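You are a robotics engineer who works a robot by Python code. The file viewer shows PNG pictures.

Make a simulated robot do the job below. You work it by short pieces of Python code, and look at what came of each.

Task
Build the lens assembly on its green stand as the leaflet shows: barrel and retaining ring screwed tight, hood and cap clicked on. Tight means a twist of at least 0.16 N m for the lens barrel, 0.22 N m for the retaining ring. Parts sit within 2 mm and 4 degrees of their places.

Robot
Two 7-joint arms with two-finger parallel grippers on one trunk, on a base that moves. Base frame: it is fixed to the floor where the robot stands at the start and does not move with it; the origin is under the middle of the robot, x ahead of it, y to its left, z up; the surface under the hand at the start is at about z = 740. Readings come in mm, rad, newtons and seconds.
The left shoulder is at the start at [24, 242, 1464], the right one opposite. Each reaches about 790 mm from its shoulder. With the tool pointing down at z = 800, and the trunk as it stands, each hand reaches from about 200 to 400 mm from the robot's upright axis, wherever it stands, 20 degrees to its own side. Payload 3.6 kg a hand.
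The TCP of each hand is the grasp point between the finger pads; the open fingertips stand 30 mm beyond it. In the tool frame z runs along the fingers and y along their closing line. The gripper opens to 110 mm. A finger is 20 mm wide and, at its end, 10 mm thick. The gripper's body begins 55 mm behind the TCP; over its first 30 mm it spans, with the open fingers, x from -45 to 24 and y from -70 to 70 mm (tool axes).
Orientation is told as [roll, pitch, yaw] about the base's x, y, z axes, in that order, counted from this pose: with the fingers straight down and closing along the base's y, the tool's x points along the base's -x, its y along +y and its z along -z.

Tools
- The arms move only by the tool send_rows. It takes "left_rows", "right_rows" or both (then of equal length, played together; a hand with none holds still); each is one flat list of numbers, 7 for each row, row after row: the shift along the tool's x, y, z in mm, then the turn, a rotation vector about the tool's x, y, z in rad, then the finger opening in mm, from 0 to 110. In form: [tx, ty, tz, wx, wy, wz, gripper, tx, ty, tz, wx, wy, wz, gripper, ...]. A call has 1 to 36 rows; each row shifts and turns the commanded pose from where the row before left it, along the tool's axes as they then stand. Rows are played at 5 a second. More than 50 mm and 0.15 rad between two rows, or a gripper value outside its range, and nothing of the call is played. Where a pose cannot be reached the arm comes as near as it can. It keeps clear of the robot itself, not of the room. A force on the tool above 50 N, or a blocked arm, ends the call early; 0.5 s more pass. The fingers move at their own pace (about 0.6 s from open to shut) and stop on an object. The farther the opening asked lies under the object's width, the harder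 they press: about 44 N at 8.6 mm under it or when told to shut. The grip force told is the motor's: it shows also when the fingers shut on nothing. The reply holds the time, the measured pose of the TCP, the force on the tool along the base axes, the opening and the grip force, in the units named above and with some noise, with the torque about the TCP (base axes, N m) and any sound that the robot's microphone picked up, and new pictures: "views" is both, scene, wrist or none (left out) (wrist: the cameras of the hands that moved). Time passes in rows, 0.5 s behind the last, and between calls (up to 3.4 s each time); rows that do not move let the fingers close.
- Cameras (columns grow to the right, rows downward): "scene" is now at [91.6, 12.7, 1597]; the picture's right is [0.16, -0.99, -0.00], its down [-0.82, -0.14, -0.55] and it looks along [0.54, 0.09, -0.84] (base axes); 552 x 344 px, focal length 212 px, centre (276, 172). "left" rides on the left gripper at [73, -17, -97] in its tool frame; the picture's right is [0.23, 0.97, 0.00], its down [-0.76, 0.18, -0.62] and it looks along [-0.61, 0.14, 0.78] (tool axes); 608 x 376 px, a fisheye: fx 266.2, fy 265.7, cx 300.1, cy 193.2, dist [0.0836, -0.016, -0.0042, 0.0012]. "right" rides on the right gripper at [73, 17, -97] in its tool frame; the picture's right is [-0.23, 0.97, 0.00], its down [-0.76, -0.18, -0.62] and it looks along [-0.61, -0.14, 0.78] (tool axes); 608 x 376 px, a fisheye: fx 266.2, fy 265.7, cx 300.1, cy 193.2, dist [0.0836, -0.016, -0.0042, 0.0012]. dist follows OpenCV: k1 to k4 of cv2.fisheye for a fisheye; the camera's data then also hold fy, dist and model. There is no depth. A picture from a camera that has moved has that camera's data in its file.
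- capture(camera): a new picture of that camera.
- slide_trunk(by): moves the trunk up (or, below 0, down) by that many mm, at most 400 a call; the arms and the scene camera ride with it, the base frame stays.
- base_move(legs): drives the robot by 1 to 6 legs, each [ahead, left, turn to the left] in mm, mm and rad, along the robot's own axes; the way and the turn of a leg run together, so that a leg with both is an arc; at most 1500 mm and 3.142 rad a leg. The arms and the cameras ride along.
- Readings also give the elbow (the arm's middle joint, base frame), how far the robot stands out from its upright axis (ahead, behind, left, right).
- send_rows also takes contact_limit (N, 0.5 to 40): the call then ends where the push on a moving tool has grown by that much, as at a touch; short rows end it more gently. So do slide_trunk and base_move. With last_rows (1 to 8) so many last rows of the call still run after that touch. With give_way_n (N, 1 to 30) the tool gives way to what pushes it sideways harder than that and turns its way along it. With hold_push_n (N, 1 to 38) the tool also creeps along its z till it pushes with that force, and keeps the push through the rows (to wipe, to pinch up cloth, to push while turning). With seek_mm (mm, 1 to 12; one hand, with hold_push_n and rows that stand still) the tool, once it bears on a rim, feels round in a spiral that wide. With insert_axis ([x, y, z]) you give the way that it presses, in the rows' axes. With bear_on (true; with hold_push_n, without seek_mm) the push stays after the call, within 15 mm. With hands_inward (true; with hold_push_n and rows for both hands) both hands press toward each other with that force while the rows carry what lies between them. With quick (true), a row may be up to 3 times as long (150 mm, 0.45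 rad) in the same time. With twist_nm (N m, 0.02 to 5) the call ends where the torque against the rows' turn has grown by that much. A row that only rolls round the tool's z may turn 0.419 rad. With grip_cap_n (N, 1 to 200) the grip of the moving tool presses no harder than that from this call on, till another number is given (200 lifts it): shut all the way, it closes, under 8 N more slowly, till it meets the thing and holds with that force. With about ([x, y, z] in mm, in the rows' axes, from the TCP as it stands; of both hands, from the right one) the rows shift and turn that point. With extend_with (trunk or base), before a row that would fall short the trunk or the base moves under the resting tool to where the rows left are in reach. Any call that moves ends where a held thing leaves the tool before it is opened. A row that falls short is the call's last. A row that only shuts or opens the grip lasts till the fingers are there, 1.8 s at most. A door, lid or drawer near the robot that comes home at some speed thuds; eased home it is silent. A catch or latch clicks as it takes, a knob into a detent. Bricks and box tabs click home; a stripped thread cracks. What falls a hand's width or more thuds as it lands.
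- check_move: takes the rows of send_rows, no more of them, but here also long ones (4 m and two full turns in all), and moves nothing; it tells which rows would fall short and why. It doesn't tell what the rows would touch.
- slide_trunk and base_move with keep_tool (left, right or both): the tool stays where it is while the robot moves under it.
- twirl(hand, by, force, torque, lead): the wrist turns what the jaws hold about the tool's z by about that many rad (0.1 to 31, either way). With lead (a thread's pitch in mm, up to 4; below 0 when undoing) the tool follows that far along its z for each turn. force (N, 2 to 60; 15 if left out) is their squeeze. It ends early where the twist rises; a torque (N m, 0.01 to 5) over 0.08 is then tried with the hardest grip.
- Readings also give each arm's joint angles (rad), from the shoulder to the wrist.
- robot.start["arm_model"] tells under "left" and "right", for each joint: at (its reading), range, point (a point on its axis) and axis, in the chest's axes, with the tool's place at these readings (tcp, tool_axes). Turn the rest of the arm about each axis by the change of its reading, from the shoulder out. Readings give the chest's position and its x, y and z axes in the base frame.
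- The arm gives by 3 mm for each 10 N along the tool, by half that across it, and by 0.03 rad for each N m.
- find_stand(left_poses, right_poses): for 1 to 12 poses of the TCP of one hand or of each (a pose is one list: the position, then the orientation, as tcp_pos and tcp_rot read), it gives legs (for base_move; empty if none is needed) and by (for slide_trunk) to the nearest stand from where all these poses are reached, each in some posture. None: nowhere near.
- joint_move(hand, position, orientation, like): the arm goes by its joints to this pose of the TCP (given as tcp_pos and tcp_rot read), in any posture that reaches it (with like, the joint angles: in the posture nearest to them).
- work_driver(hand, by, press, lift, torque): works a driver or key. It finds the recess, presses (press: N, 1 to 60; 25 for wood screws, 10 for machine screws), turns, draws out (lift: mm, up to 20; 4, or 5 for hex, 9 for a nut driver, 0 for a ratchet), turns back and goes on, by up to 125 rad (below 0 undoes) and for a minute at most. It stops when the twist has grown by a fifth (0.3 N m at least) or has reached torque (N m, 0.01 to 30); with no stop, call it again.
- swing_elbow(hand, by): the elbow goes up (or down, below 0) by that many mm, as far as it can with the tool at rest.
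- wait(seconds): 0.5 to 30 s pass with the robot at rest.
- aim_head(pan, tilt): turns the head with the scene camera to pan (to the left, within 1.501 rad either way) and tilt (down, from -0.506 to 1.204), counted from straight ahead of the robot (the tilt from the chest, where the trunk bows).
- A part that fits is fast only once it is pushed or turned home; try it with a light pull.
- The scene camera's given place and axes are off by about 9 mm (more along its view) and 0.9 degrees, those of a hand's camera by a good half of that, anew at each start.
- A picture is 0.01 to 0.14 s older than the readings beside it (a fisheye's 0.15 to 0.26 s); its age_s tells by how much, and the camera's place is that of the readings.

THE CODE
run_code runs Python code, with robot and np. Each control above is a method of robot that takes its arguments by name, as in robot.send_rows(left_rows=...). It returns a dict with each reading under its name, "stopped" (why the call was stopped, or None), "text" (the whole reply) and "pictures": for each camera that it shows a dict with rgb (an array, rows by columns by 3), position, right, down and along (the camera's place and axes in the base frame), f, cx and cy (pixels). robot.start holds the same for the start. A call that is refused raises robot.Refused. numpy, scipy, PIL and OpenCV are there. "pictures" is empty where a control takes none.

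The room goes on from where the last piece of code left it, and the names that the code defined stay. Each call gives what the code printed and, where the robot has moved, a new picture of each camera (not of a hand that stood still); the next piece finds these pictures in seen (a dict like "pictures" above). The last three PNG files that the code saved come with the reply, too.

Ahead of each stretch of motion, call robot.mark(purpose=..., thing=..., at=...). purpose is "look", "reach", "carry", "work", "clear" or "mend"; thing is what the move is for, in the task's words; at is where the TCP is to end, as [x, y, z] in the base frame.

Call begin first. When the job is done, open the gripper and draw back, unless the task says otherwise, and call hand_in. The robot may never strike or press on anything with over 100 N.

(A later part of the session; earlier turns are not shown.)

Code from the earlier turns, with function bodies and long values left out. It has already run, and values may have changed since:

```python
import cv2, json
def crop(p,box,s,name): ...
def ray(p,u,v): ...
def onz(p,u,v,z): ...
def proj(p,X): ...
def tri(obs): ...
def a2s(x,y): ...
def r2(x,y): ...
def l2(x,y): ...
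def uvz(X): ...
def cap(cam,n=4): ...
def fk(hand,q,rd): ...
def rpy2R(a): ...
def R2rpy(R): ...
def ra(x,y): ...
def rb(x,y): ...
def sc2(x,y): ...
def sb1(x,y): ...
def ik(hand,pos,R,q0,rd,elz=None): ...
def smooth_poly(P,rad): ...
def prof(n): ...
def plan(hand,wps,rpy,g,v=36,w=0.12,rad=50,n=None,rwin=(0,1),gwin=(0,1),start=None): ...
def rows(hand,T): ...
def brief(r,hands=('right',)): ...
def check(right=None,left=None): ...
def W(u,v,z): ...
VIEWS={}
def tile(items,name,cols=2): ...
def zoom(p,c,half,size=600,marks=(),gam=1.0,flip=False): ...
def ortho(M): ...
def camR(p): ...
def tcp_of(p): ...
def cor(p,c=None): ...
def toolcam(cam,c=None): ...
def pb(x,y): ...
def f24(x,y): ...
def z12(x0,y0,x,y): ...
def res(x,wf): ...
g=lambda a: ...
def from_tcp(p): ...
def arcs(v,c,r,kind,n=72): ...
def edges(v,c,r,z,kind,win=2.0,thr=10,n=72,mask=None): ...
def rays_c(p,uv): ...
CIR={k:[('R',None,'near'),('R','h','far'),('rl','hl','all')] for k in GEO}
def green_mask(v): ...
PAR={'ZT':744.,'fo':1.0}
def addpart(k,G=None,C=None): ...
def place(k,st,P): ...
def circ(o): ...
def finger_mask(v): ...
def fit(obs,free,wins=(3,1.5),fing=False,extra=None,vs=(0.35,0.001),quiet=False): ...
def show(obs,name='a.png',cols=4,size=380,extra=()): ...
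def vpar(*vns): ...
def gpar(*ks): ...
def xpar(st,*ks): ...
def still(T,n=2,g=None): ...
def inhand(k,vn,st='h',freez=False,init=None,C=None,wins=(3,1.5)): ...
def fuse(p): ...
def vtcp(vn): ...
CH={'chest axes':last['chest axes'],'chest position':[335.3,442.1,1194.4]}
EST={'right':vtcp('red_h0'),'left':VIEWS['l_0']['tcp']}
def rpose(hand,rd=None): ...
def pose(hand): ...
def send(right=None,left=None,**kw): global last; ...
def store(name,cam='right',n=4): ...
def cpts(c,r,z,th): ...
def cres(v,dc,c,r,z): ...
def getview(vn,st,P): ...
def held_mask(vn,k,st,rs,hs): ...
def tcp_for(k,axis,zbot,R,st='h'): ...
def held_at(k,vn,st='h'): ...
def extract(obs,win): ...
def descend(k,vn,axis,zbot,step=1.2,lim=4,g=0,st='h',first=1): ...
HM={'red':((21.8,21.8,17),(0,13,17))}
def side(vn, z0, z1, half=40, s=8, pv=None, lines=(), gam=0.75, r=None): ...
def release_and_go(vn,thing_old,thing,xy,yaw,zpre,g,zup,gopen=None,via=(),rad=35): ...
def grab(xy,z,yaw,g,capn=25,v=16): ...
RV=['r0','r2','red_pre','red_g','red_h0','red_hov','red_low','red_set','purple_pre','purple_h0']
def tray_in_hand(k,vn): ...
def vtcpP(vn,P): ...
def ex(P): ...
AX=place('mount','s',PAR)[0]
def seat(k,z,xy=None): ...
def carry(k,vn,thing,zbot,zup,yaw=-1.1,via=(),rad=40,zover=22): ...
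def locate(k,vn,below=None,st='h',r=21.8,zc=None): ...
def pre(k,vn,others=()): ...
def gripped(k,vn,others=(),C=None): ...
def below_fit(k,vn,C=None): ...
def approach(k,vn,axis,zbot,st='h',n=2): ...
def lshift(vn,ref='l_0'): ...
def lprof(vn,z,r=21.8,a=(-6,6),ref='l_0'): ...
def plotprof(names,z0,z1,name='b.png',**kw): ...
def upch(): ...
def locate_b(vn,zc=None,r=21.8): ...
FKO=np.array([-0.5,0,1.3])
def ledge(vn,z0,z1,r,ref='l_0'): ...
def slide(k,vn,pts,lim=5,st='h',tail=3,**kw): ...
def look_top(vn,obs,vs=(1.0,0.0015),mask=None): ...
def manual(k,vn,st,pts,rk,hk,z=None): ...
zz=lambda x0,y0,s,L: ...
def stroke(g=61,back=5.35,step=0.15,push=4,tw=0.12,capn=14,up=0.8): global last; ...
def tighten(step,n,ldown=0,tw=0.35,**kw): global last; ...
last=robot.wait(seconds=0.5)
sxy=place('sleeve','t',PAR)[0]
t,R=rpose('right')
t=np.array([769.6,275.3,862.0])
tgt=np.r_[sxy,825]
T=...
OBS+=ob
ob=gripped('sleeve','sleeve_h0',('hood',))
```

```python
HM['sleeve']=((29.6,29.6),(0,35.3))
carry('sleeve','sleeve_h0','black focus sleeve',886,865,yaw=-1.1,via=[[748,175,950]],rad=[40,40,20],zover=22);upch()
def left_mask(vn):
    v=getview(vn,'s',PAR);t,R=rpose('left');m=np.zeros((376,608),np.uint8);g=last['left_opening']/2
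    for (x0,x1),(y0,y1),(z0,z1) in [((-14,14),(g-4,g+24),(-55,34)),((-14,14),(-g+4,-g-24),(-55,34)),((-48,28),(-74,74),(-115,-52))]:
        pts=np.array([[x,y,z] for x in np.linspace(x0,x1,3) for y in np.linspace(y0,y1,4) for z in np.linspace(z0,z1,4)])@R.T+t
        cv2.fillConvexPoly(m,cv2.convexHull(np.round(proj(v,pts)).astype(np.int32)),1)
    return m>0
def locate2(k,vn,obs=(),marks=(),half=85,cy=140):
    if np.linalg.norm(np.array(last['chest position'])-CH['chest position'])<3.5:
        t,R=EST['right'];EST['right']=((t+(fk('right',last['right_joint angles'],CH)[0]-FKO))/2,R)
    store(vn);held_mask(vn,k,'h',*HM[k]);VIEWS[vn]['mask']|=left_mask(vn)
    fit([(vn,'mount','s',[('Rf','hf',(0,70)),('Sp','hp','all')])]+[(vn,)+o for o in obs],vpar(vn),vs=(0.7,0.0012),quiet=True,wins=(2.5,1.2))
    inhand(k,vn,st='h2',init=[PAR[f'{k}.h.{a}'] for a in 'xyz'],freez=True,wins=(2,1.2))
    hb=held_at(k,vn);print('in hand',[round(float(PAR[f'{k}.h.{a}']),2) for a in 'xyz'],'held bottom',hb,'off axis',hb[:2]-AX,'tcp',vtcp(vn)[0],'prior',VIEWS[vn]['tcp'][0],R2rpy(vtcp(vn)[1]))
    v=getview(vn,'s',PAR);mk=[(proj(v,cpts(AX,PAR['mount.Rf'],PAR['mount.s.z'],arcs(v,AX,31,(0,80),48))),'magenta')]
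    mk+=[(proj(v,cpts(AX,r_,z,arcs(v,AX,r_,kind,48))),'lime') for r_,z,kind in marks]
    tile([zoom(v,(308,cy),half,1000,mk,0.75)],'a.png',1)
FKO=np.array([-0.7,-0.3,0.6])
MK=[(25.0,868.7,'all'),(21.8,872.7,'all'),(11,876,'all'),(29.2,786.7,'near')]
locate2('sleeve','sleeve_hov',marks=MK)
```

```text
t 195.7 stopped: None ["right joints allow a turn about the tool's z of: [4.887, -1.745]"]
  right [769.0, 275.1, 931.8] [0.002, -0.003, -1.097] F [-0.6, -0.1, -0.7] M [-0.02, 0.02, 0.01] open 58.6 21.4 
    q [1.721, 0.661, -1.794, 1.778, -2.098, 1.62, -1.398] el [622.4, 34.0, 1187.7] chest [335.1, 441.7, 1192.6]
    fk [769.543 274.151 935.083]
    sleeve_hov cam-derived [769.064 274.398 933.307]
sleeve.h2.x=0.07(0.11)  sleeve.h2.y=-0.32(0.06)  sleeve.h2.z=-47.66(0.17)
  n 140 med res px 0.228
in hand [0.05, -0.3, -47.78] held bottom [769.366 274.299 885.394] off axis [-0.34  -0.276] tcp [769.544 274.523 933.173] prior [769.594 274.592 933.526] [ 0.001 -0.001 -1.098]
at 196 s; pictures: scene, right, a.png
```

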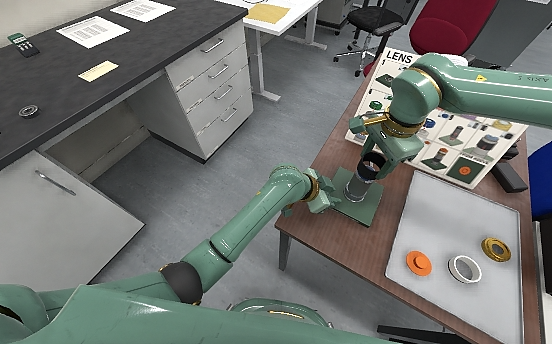

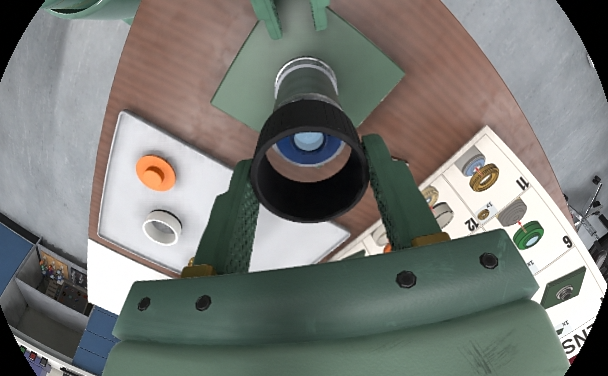

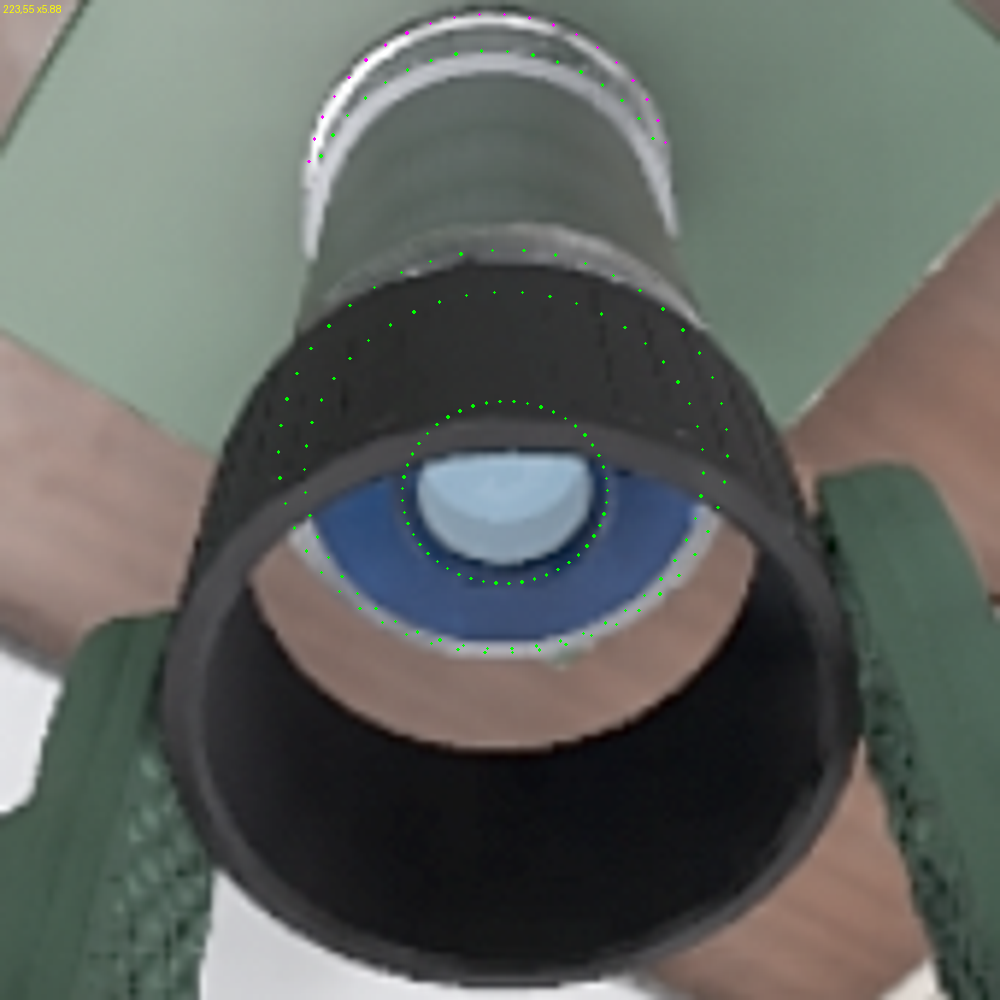

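```python
zs=[882,878,874.5,872,870,868,866,863.5,860]+list(np.arange(855.5,792,-4.8))+[790.5,788.5,786.8,785.2]
slide('sleeve','sleeve_hov',[(0.0,-0.1,z) for z in zs],lim=7,tail=3);upch()
last=robot.wait(seconds=0.5);brief(last)
locate2('sleeve','sleeve_set',marks=MK,half=110,cy=170)
store('lp_6','left');tile([zoom(VIEWS[n],(295,205),55,700,flip=True,gam=0.6) for n in('lp_5','lp_6')],'b.png')
```

```text
t 201.8 stopped: stopped in row 28 (right hand): the force on the tool changed by as much as was asked; the commanded pose now lies on the row's line, as far along as the tool got ["right joints allow a turn about the tool's z of: [4.712, -1.745]", "stopped in row 28 (right hand): the force on the tool changed by as much as was asked; the commanded pose now lies on the row's line, as far along as the tool got"]
  right [769.2, 275.9, 836.2] [0.002, -0.002, -1.097] F [-0.9, 0.2, 0.9] M [-0.01, -0.02, 0.01] open 58.6 21.3 
    q [1.525, 0.607, -1.838, 1.656, -2.183, 1.442, -1.342] el [624.6, 46.3, 1133.0] chest [335.6, 441.6, 1192.5]
    fk [768.373 274.661 837.958]
t 202.3 stopped: None []
  right [769.2, 275.9, 836.2] [0.002, -0.002, -1.097] F [-0.4, -0.4, 1.7] M [0.05, -0.01, 0.06] open 58.6 21.0 
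    q [1.525, 0.606, -1.838, 1.656, -2.183, 1.442, -1.342] el [624.6, 46.3, 1133.0] chest [335.6, 441.6, 1192.6]
    sleeve_set cam-derived [770.377 275.602 835.844]
sleeve.h2.x=0.13(0.14)  sleeve.h2.y=-0.05(0.08)  sleeve.h2.z=-48.07(0.28)
  n 89 med res px 0.261
in hand [0.05, -0.3, -47.78] held bottom [769.163 275.263 788.227] off axis [-0.543  0.688] tcp [769.29  275.466 836.006] prior [769.525 275.644 836.472] [ 0.002 -0.002 -1.098]
at 202 s; pictures: scene, right, a.png, b.png
```

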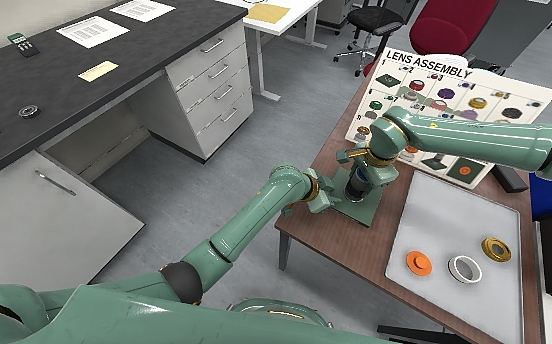

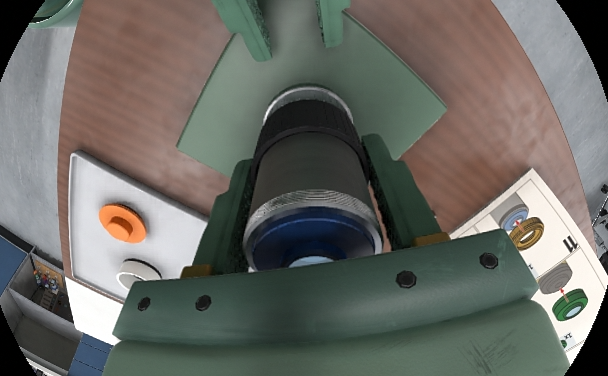

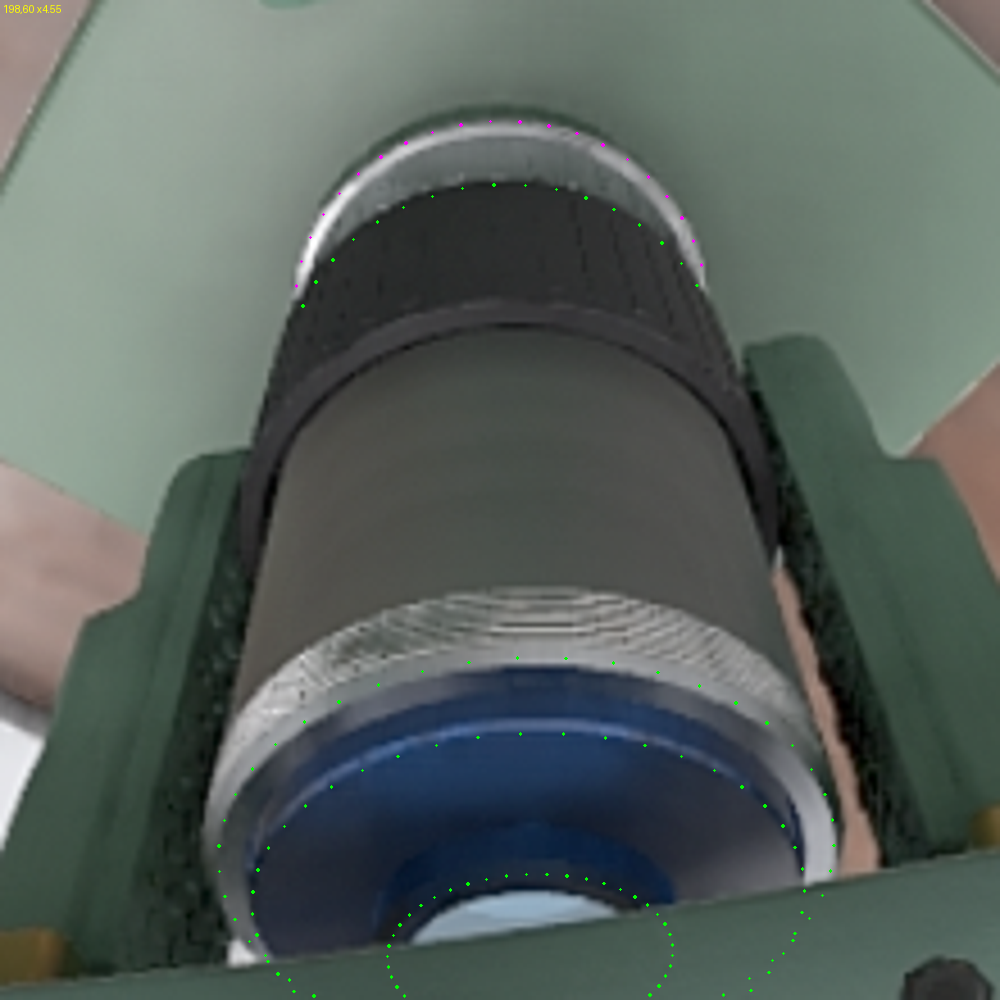

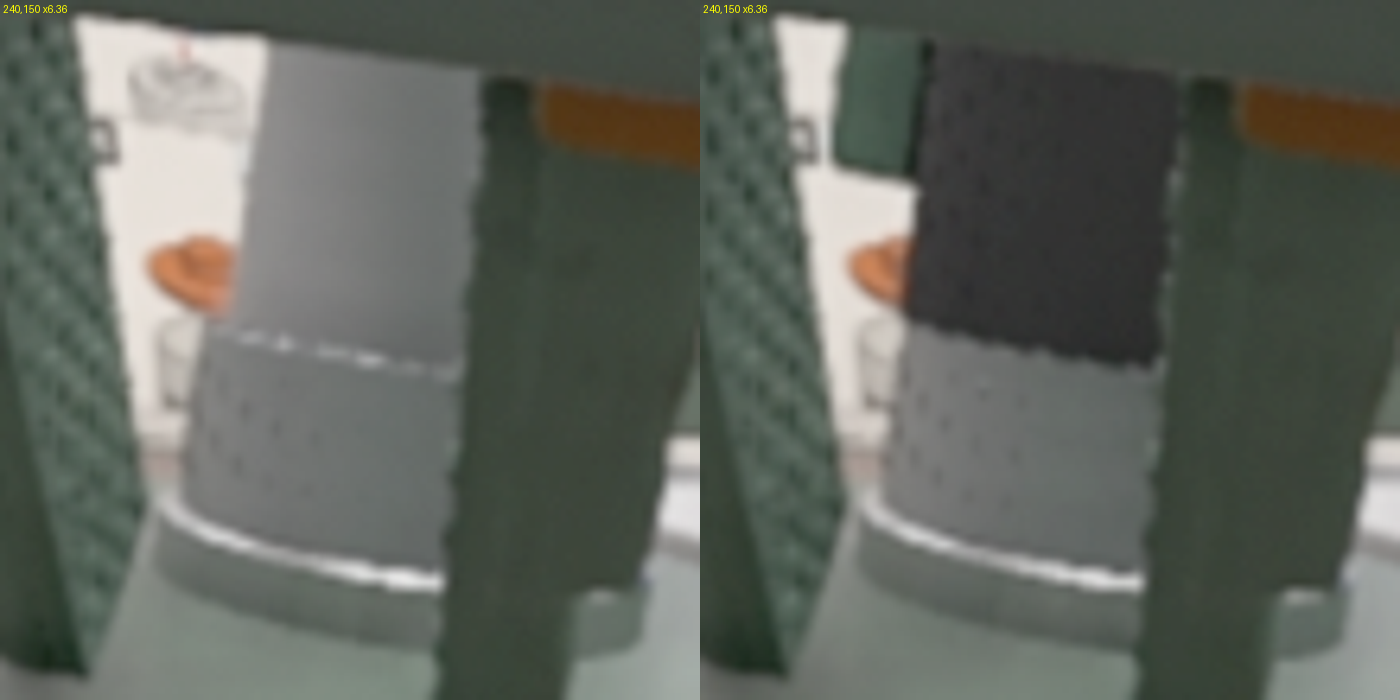

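```python
gxy=place('gold','t',PAR)[0]
release_and_go('sleeve_set','black focus sleeve','retaining ring',gxy,-1.1,806,74,938,rad=[28,35]);upch();brief(last,('left',))
ob=pre('gold','gold_pre',('hood',));RV.append('gold_pre');OBS+=ob
show(ob,cols=2,size=750)
```

```text
t 207.1 stopped: None ["right joints allow a turn about the tool's z of: [5.061, -0.873]"]
  right [666.9, -90.0, 805.7] [0.002, -0.002, -1.097] F [-0.1, -0.7, -1.2] M [0.03, 0.01, -0.02] open 73.5 0.0 
    q [1.487, 1.421, -1.962, 1.576, -1.92, 1.119, -2.162] el [430.2, -106.1, 1163.4] chest [335.6, 441.4, 1192.6]
    fk [664.57  -89.866 807.623]
t 207.1 stopped: None ["right joints allow a turn about the tool's z of: [5.061, -0.873]"]
  left [738.5, 349.9, 787.8] [-0.001, -0.805, -1.123] F [0.4, 0.1, 1.8] M [-0.01, 0.02, 0.01] open 29.2 0.0 
    q [0.356, -0.091, -0.609, 1.538, 0.808, -1.251, -0.23] el [443.5, 638.3, 888.9] chest [335.6, 441.4, 1192.6]
    gold_pre cam-derived [664.744 -88.281 804.776]
gold_pre:0=0.30(0.11)  gold_pre:1=-0.10(0.15)  gold_pre:2=-0.84(0.25)  gold_pre:3=0.0001(0.0015)  gold_pre:4=-0.0002(0.0015)  gold_pre:5=-0.0000(0.0015)
  n 138 med res px 0.209
tcp [665.742 -89.26  805.038] [ 0.002 -0.    -1.097] part in hand frame [ -0.03   -0.128 -63.007]
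at 207 s; pictures: scene, right, a.png
```

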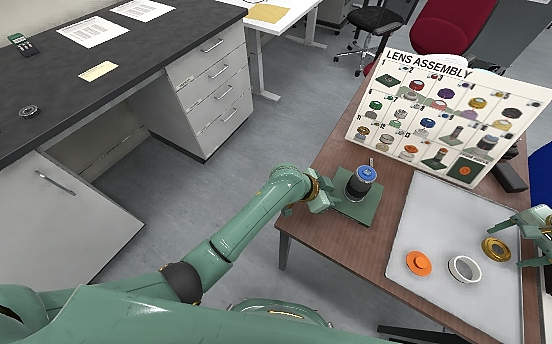

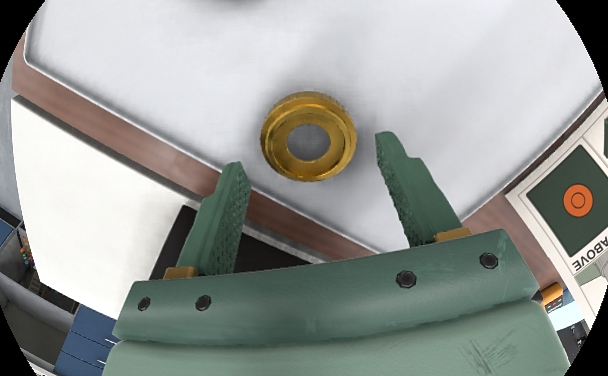

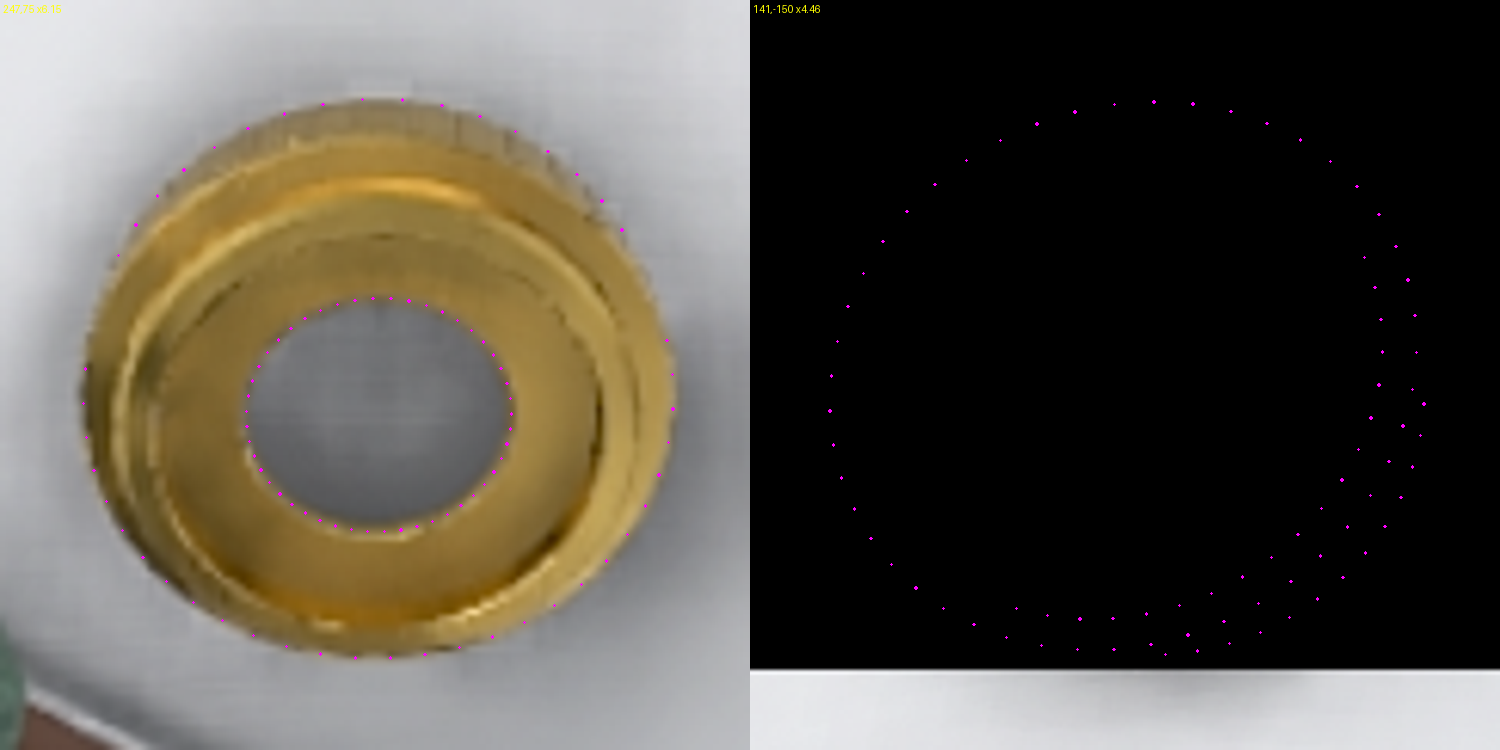

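```python
send(still(plan('right',[np.r_[gxy,774.8]],[0,0,-1.1],(74,68),v=16),4));upch()
ob=pre('gold','gold_g');RV.append('gold_g');OBS+=ob
show(ob,cols=1,size=750)
```

```text
t 208.4 stopped: None ["right joints allow a turn about the tool's z of: [5.061, -0.873]"]
  right [664.0, -90.3, 775.1] [0.0, 0.001, -1.105] F [-1.3, 0.2, 0.1] M [-0.01, -0.02, 0.0] open 68.7 0.1 
    q [1.473, 1.351, -2.056, 1.501, -1.841, 0.993, -2.128] el [448.9, -96.0, 1157.7] chest [335.4, 441.4, 1193.1]
    fk [664.394 -89.241 776.207]
    gold_g cam-derived [665.56  -88.354 774.862]
gold_g:0=0.13(0.08)  gold_g:1=0.26(0.12)  gold_g:2=-0.92(0.19)  gold_g:3=0.0003(0.0015)  gold_g:4=0.0001(0.0015)  gold_g:5=0.0000(0.0015)
  n 134 med res px 0.237
tcp [665.303 -88.763 774.224] [-0.     0.002 -1.105] part in hand frame [  0.689   0.187 -32.192]
at 208 s; pictures: scene, right, a.png
```

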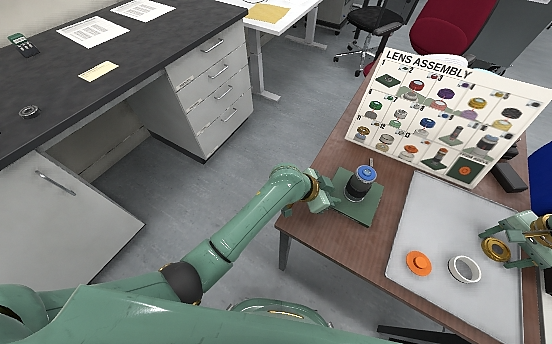

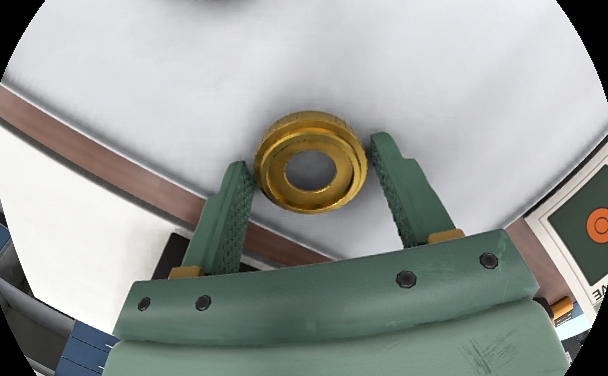

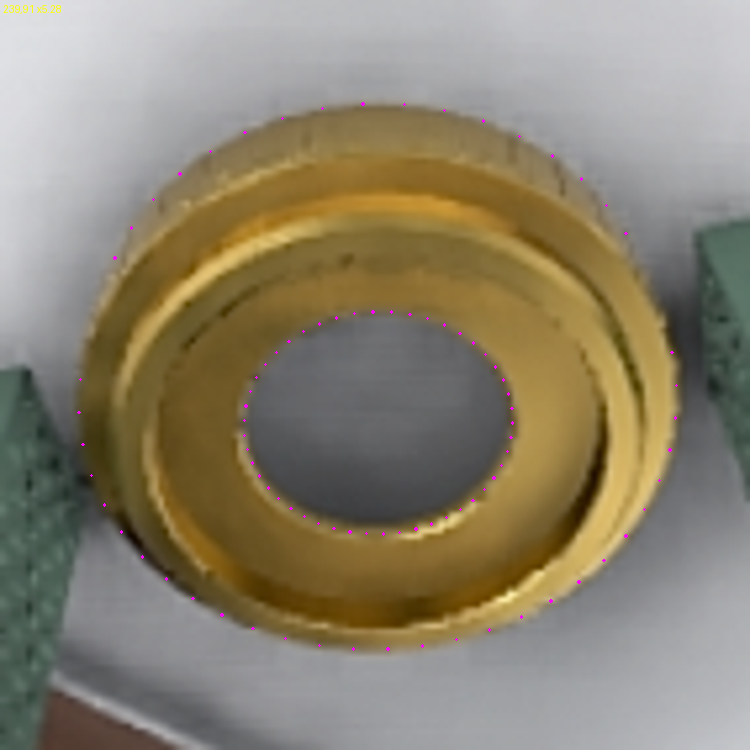

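```python
t,R=EST['right']
send([(t+R@[-0.5,0.2,0],R,0)]*2,grip_cap_n=22)
CIR['gold']=[('R',None,'near'),('R','h',(0,140)),('rl','hl',(0,80))]
fit([('gold_pre','gold','t'),('gold_g','gold','t'),('green_pre','gold','t'),('red_pre','gold','t'),('red_g','gold','t')],gpar('gold')+vpar('gold_pre','gold_g'),vs=(0.5,0.0015))
ob=gripped('gold','gold_h0')
```

```text
t 209.4 stopped: None ["right joints allow a turn about the tool's z of: [5.061, -0.873]"]
  right [664.8, -88.9, 775.8] [0.0, 0.002, -1.107] F [-0.7, -1.2, 1.6] M [-0.05, -0.03, -0.02] open 58.6 21.5 
    q [1.473, 1.349, -2.054, 1.497, -1.84, 0.995, -2.133] el [448.9, -96.0, 1157.7] chest [335.3, 441.5, 1193.1]
    fk [665.571 -89.768 776.611]
gold.R=29.53(0.04)  gold.h=11.82(0.11)  gold.rl=13.56(0.08)  gold.hl=11.71(0.18)  gold_pre:0=0.24(0.11)  gold_pre:1=0.13(0.15)  gold_pre:2=-0.39(0.30)  gold_pre:3=-0.0001(0.0015)  gold_pre:4=-0.0003(0.0015)  gold_pre:5=0.0000(0.0015)  gold_g:0=0.11(0.08)  gold_g:1=0.53(0.13)  gold_g:2=-0.44(0.24)  gold_g:3=-0.0002(0.0015)  gold_g:4=0.0000(0.0015)  gold_g:5=0.0000(0.0015)
  n 540 med res px 0.182
    gold_h0 cam-derived [665.568 -89.733 774.397]
expected [ -0.175   0.054 -33.22 ] tcp [665.81  -89.455 775.251] prior [665.81  -89.455 775.251]
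gold.h2.x=0.52(0.15)  gold.h2.y=-0.18(0.07)  gold.h2.z=-33.19(0.28)
  n 95 med res px 0.3
gold.h.x=0.53(0.06)  gold.h.y=-0.18(0.07)
  n 95 med res px 0.304
at 209 s; pictures: scene, right, a.png
```

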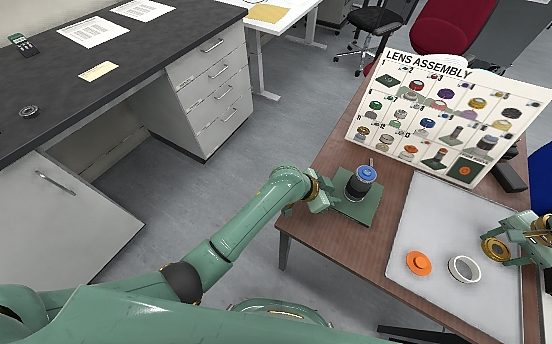

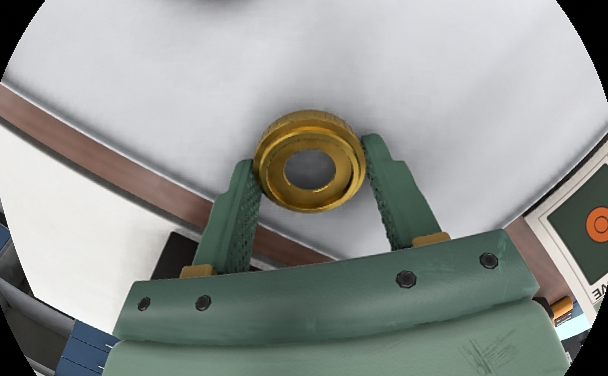

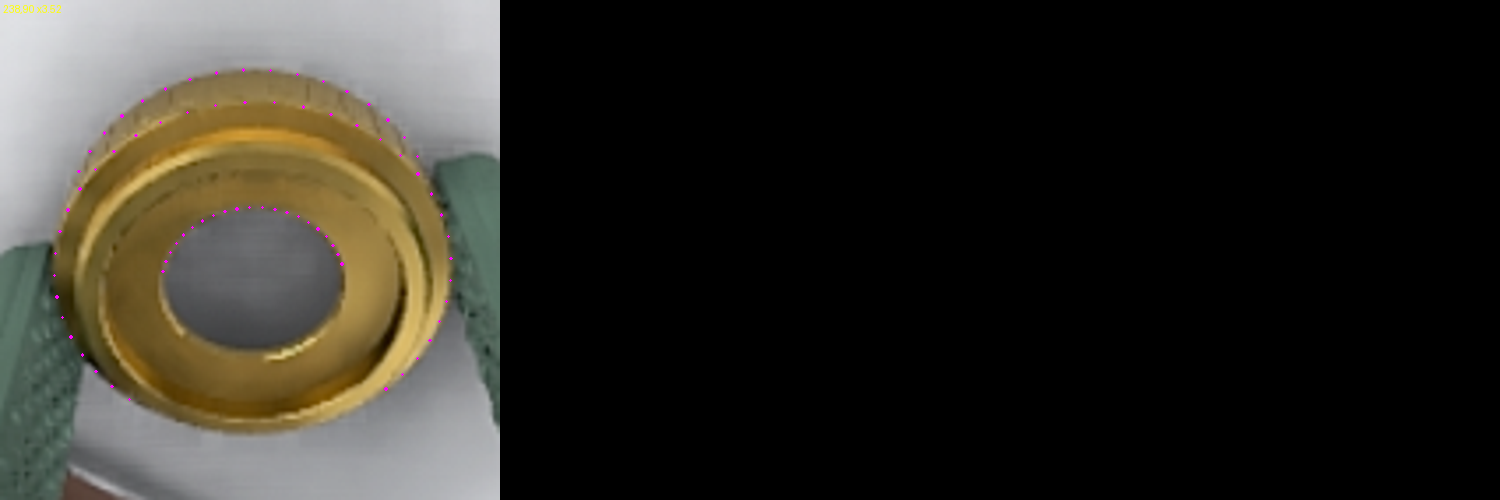

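```python
HM['gold']=((29.6,29.6,26),(0,12,17))
carry('gold','gold_h0','retaining ring',885,850,yaw=0.12,via=[[738,165,933]],rad=[40,40,20],zover=22);upch()
seat('sleeve',787.3,AX+[-0.3,0.4])
MK=[(25.0,869.3,'all'),(11,876,'all'),(25.7,822.5,'near'),(29.6,822.5,'near')]
locate2('gold','gold_hov',marks=MK)
```

```text
t 214.7 stopped: None ["right joints allow a turn about the tool's z of: [6.109, -0.524]"]
  right [769.3, 275.5, 918.7] [-0.001, 0.002, 0.126] F [-0.3, 0.2, -1.3] M [0.0, -0.03, 0.0] open 58.6 21.3 
    q [1.744, 0.641, -1.873, 1.765, -2.051, 1.538, -2.587] el [626.7, 37.8, 1191.5] chest [336.4, 441.7, 1193.0]
    fk [768.234 274.868 920.241]
    gold_hov cam-derived [769.409 274.661 917.197]
gold.h2.x=0.34(0.16)  gold.h2.y=-0.28(0.07)  gold.h2.z=-32.86(0.32)
  n 88 med res px 0.226
in hand [0.53, -0.18, -33.21] held bottom [769.632 274.37  884.965] off axis [-0.074 -0.205] tcp [769.147 274.542 918.176] prior [769.191 274.974 918.431] [-0.002  0.002  0.126]
at 215 s; pictures: scene, right, a.png
```

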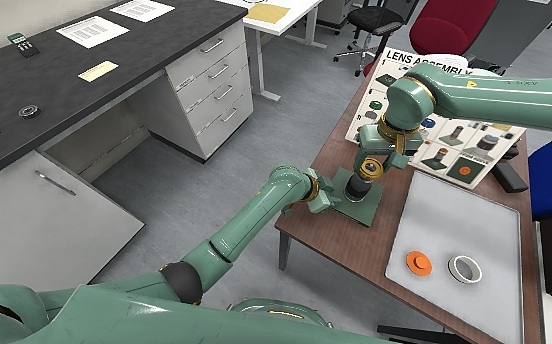

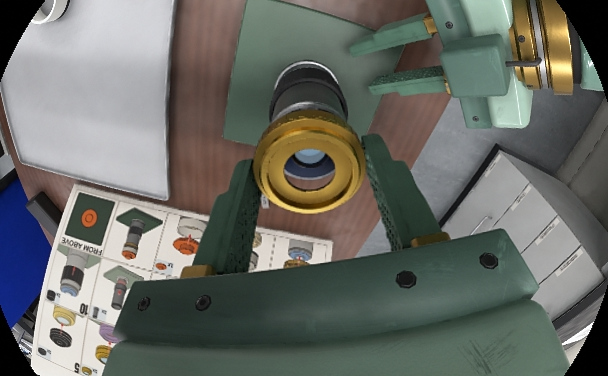

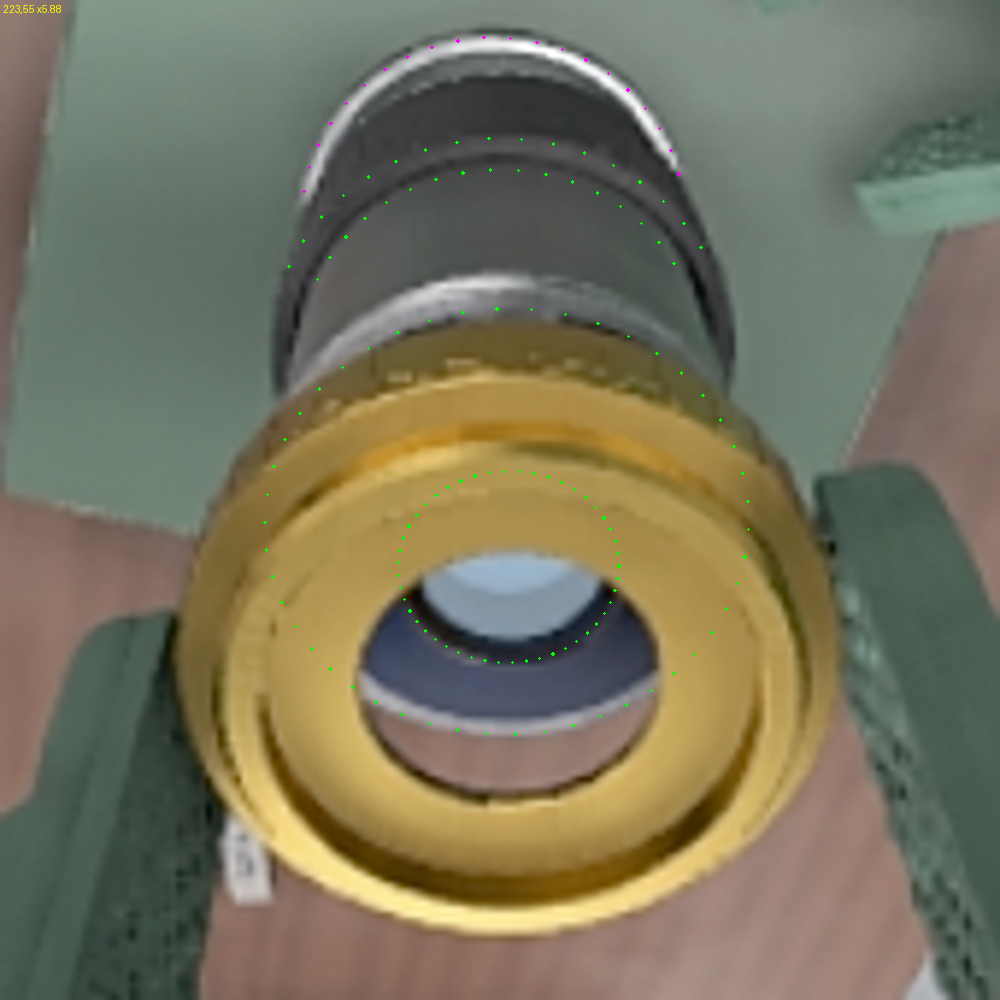

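```python
EST['right']=vtcp('gold_hov');t,R=EST['right'];d=np.r_[AX+[0,-0.3],872.3]-held_at('gold','gold_hov')
TR=still([(t+d*f,R,0) for f in(0.3,0.7,1)],4)
EST['left']=rpose('left');tl,Rl=EST['left'];TL=still([(tl-[0,0,h],Rl,30) for h in(1.5,3,4.5)],4)
send(TR,TL);upch()
locate2('gold','gold_low',marks=MK)
```

```text
t 216.1 stopped: None ["left joints allow a turn about the tool's z of: [5.411, -0.175]", "right joints allow a turn about the tool's z of: [6.109, -0.524]"]
  right [767.6, 275.2, 905.9] [-0.002, 0.0, 0.126] F [-1.0, 0.1, -1.5] M [0.02, 0.01, -0.01] open 58.6 21.7 
    q [1.719, 0.637, -1.88, 1.758, -2.065, 1.515, -2.574] el [623.7, 37.7, 1184.9] chest [335.3, 443.0, 1193.4]
  left [738.8, 350.4, 787.6] [0.0, -0.817, -1.121] F [-0.5, -0.4, 11.6] M [-0.17, -0.05, -0.03] open 29.2 0.1 
    q [0.354, -0.087, -0.609, 1.536, 0.813, -1.232, -0.243] el [440.8, 643.0, 895.1] chest [335.3, 443.0, 1193.4]
    fk [767.134 274.885 907.79 ]
    fk [738.906 350.411 789.956]
    gold_low cam-derived [766.725 275.983 905.455]
gold.h2.x=0.30(0.15)  gold.h2.y=-0.28(0.07)  gold.h2.z=-32.88(0.29)
  n 87 med res px 0.175
in hand [0.53, -0.18, -33.21] held bottom [767.436 274.156 872.643] off axis [-2.27  -0.419] tcp [766.957 274.347 905.854] prior [767.657 275.331 906.117] [-0.002  0.002  0.126]
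at 216 s; pictures: scene, right, a.png
```

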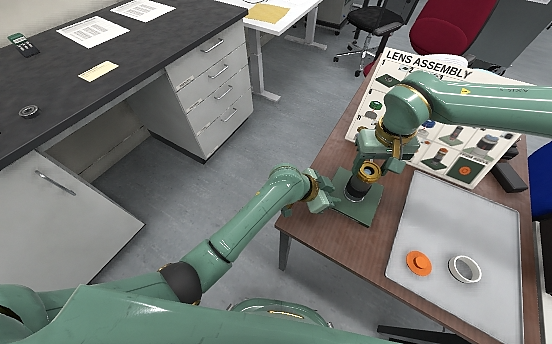

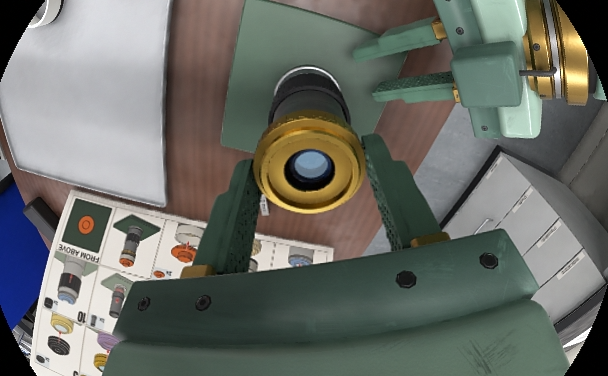

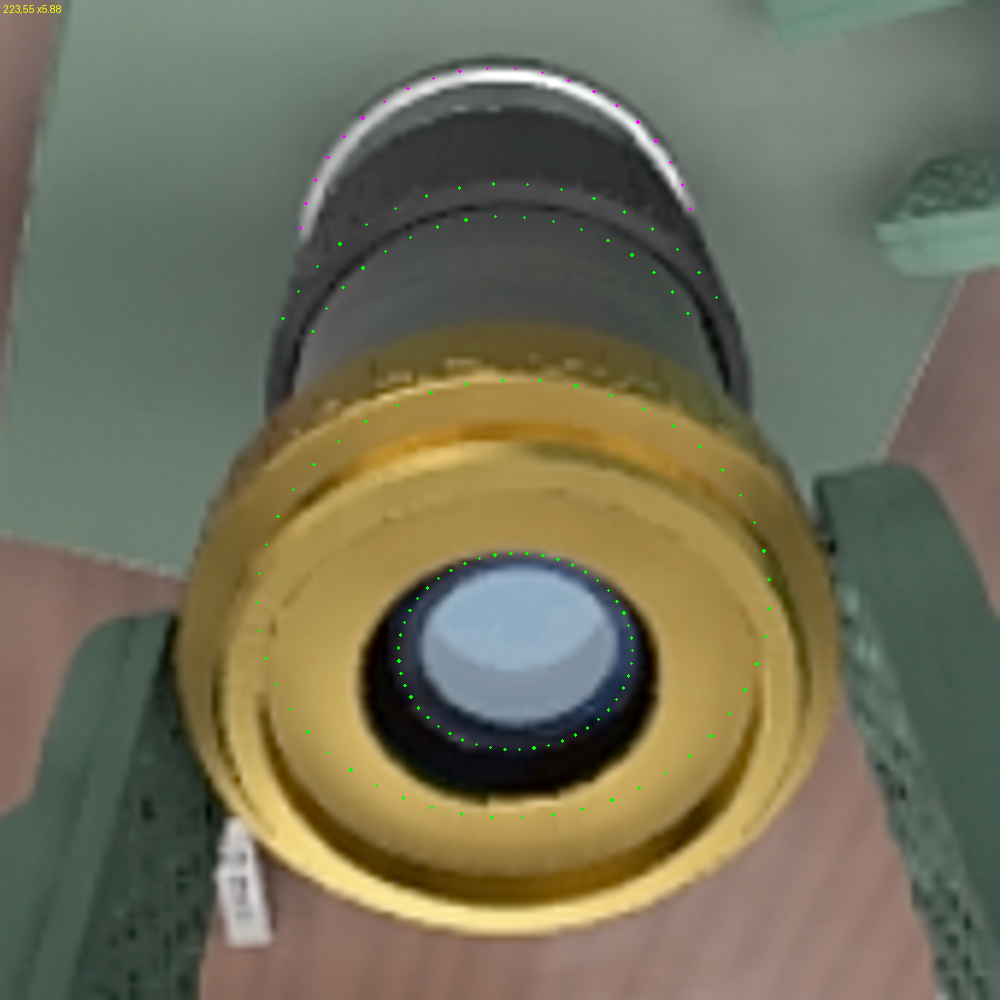

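```python
approach('gold','gold_low',AX+[-0.3,0.0],871.5)
locate2('gold','gold_low2',marks=MK)
```

```text
t 217.4 stopped: None ["right joints allow a turn about the tool's z of: [6.109, -0.524]"]
  right [769.9, 276.3, 905.6] [-0.001, 0.0, 0.126] F [1.1, -0.1, -2.2] M [0.01, 0.01, -0.02] open 58.6 21.4 
    q [1.717, 0.634, -1.88, 1.749, -2.063, 1.513, -2.578] el [626.8, 39.9, 1182.8] chest [335.3, 443.0, 1193.4]
    fk [768.901 274.82  906.911]
    gold_low2 cam-derived [769.131 275.603 904.443]
gold.h2.x=0.26(0.15)  gold.h2.y=-0.28(0.07)  gold.h2.z=-32.86(0.29)
  n 84 med res px 0.181
in hand [0.53, -0.18, -33.21] held bottom [769.395 275.281 871.516] off axis [-0.311  0.707] tcp [768.893 275.467 904.727] prior [769.382 275.419 905.303] [-0.002  0.002  0.127]
at 217 s; pictures: scene, a.png
```

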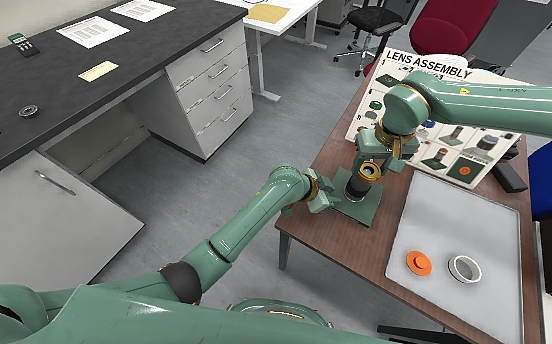

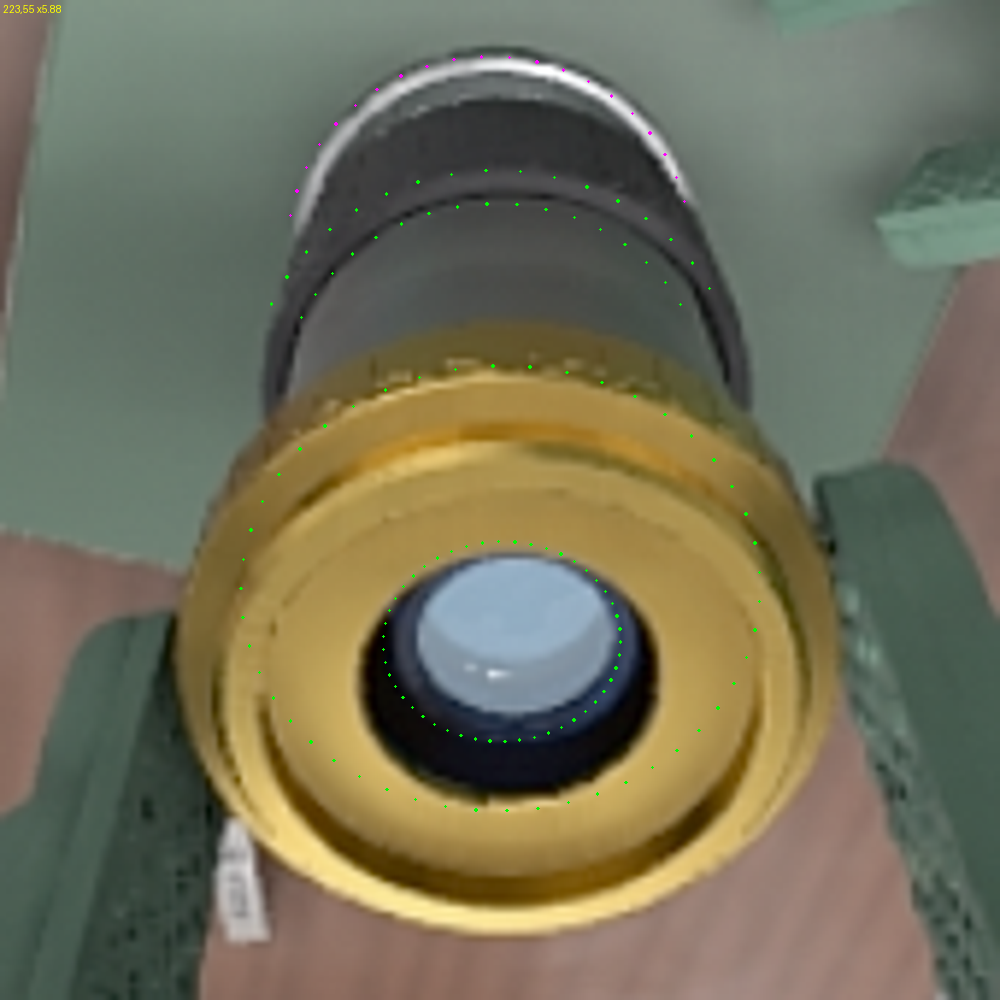

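```python
last=robot.send_rows(right_rows=[0,0,0,0,0,0,0]*7,hold_push_n=4);brief(last,('right','left'));EST['right']=rpose('right')
PAR['blue.rg']=9.15;PAR['blue.hg']=16.8
locate2('gold','gold_set',marks=MK)
```

```text
t 219.0 stopped: None ["right joints allow a turn about the tool's z of: [5.934, -0.524]"]
  right [770.3, 275.7, 901.9] [-0.001, 0.0, 0.126] F [-0.1, 1.9, 2.0] M [0.0, -0.02, -0.02] open 58.5 20.8 
    q [1.705, 0.63, -1.881, 1.74, -2.066, 1.501, -2.576] el [627.0, 38.4, 1181.4] chest [334.9, 443.2, 1193.5]
  left [738.6, 351.2, 787.5] [0.0, -0.817, -1.121] F [0.5, -0.2, 11.8] M [-0.17, -0.01, 0.02] open 29.2 0.0 
    q [0.354, -0.087, -0.609, 1.534, 0.813, -1.234, -0.243] el [440.8, 643.0, 895.1] chest [334.9, 443.2, 1193.5]
    gold_set cam-derived [769.851 275.41  900.593]
gold.h2.x=0.18(0.15)  gold.h2.y=-0.30(0.07)  gold.h2.z=-33.19(0.29)
  n 88 med res px 0.163
in hand [0.53, -0.18, -33.21] held bottom [769.481 274.984 867.438] off axis [-0.225  0.409] tcp [768.954 275.133 900.648] prior [770.16  275.657 901.159] [-0.001  0.001  0.126]
at 219 s; pictures: scene, right, a.png
```

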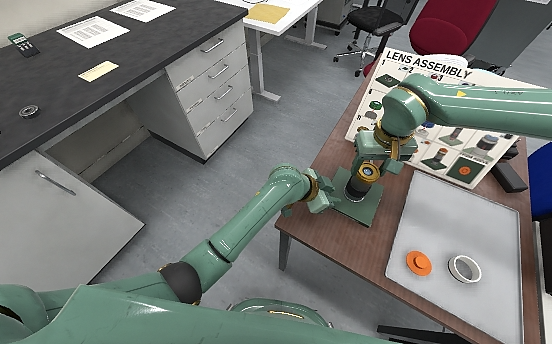

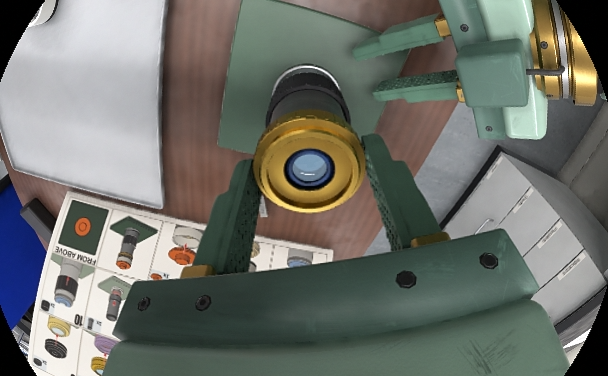

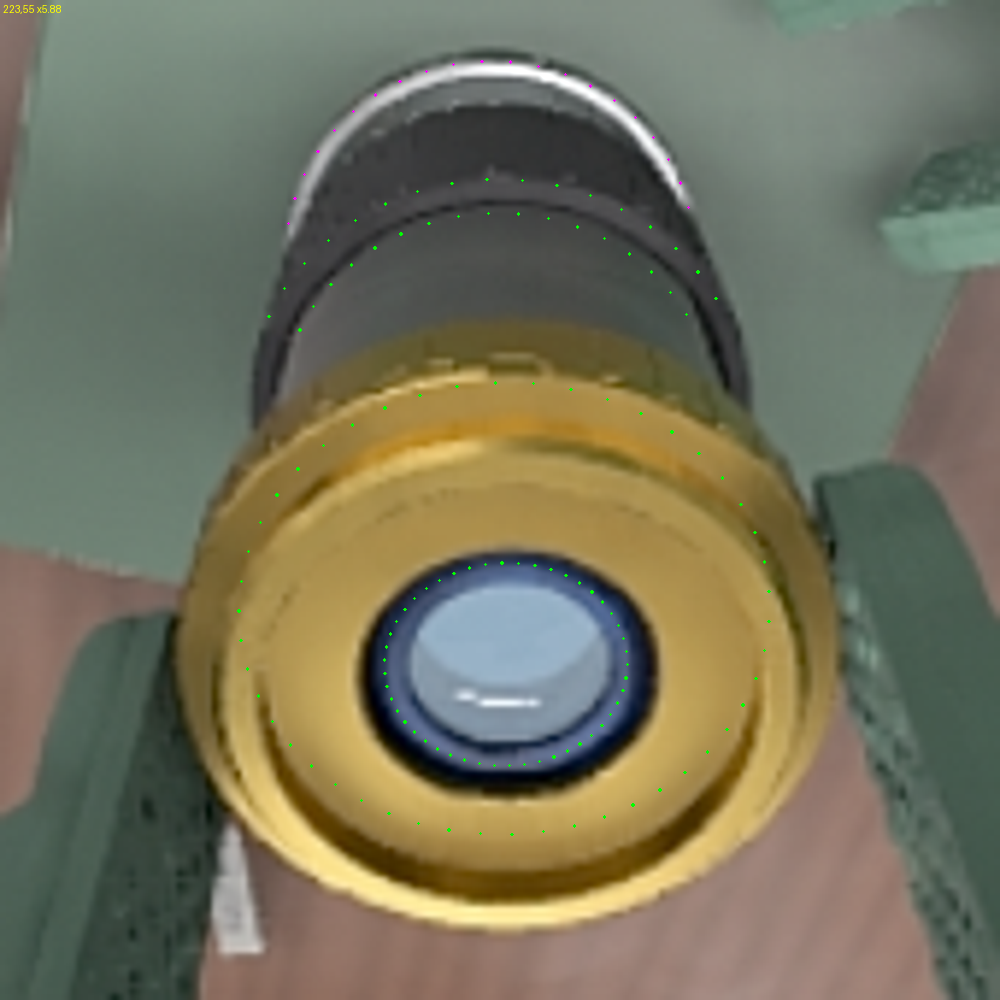

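```python
robot.mark(purpose="work",thing="retaining ring (screw tight)",at=[769.7,274.6,897])
rws=[0,0,0,0,0,0.1,0]+[0,0,0,0,0,0.18,0]*30
last=robot.send_rows(right_rows=rws,hold_push_n=4,twist_nm=0.13,grip_cap_n=18);brief(last,('right','left'));EST['right']=rpose('right')
def ringlook(vn):
    EST['right']=rpose('right');store(vn)
    inhand('gold',vn,st='h2',freez=True,wins=(3,2,1.2))
    if 'blue.h3.x' not in PAR: PAR.update({'blue.h3.x':0.3,'blue.h3.y':-0.2,'blue.h3.z':-40.5})
    o=inhand('blue',vn,st='h3',freez=True,C=[('rg','hg','all')],wins=(3,2,1.2))
    v=getview(vn,'h',PAR);a=proj(v,[PAR['gold.h2.x'],PAR['gold.h2.y'],PAR['gold.h2.z']+11.7])[0];b=proj(v,[PAR['blue.h3.x'],PAR['blue.h3.y'],PAR['blue.h3.z']+16.8])[0]
    print('lens centre minus ring centre, px',b-a)
    show([(vn,'gold','h2')],cols=1,size=800)
ringlook('gold_t1')
```

```text
t 225.6 stopped: None ["right joints allow a turn about the tool's z of: [0.524, -5.934]"]
  right [769.5, 275.3, 899.7] [0.001, -0.001, 0.907] F [-1.0, 2.9, 2.4] M [0.04, 0.08, 0.02] open 58.4 20.4 
    q [1.093, 0.579, -1.051, 1.742, -2.848, 2.229, 2.423] el [591.7, 52.9, 1041.2] chest [335.0, 443.4, 1193.5]
  left [738.6, 351.4, 787.5] [0.0, -0.817, -1.121] F [-0.1, -0.2, 10.1] M [-0.16, -0.05, 0.03] open 29.2 0.1 
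    q [0.354, -0.087, -0.609, 1.534, 0.813, -1.234, -0.241] el [440.8, 643.0, 895.1] chest [335.0, 443.4, 1193.5]
    gold_t1 cam-derived [768.671 277.069 898.744]
gold.h2.x=0.90(0.16)  gold.h2.y=-0.25(0.07)  gold.h2.z=-33.63(0.31)
  n 87 med res px 0.206
blue.h3.x=4.19(0.46)  blue.h3.y=-0.85(0.11)  blue.h3.z=-45.36(0.69)
  n 72 med res px 0.176
lens centre minus ring centre, px [-0.098 -1.726]
at 226 s; pictures: scene, right, a.png
```

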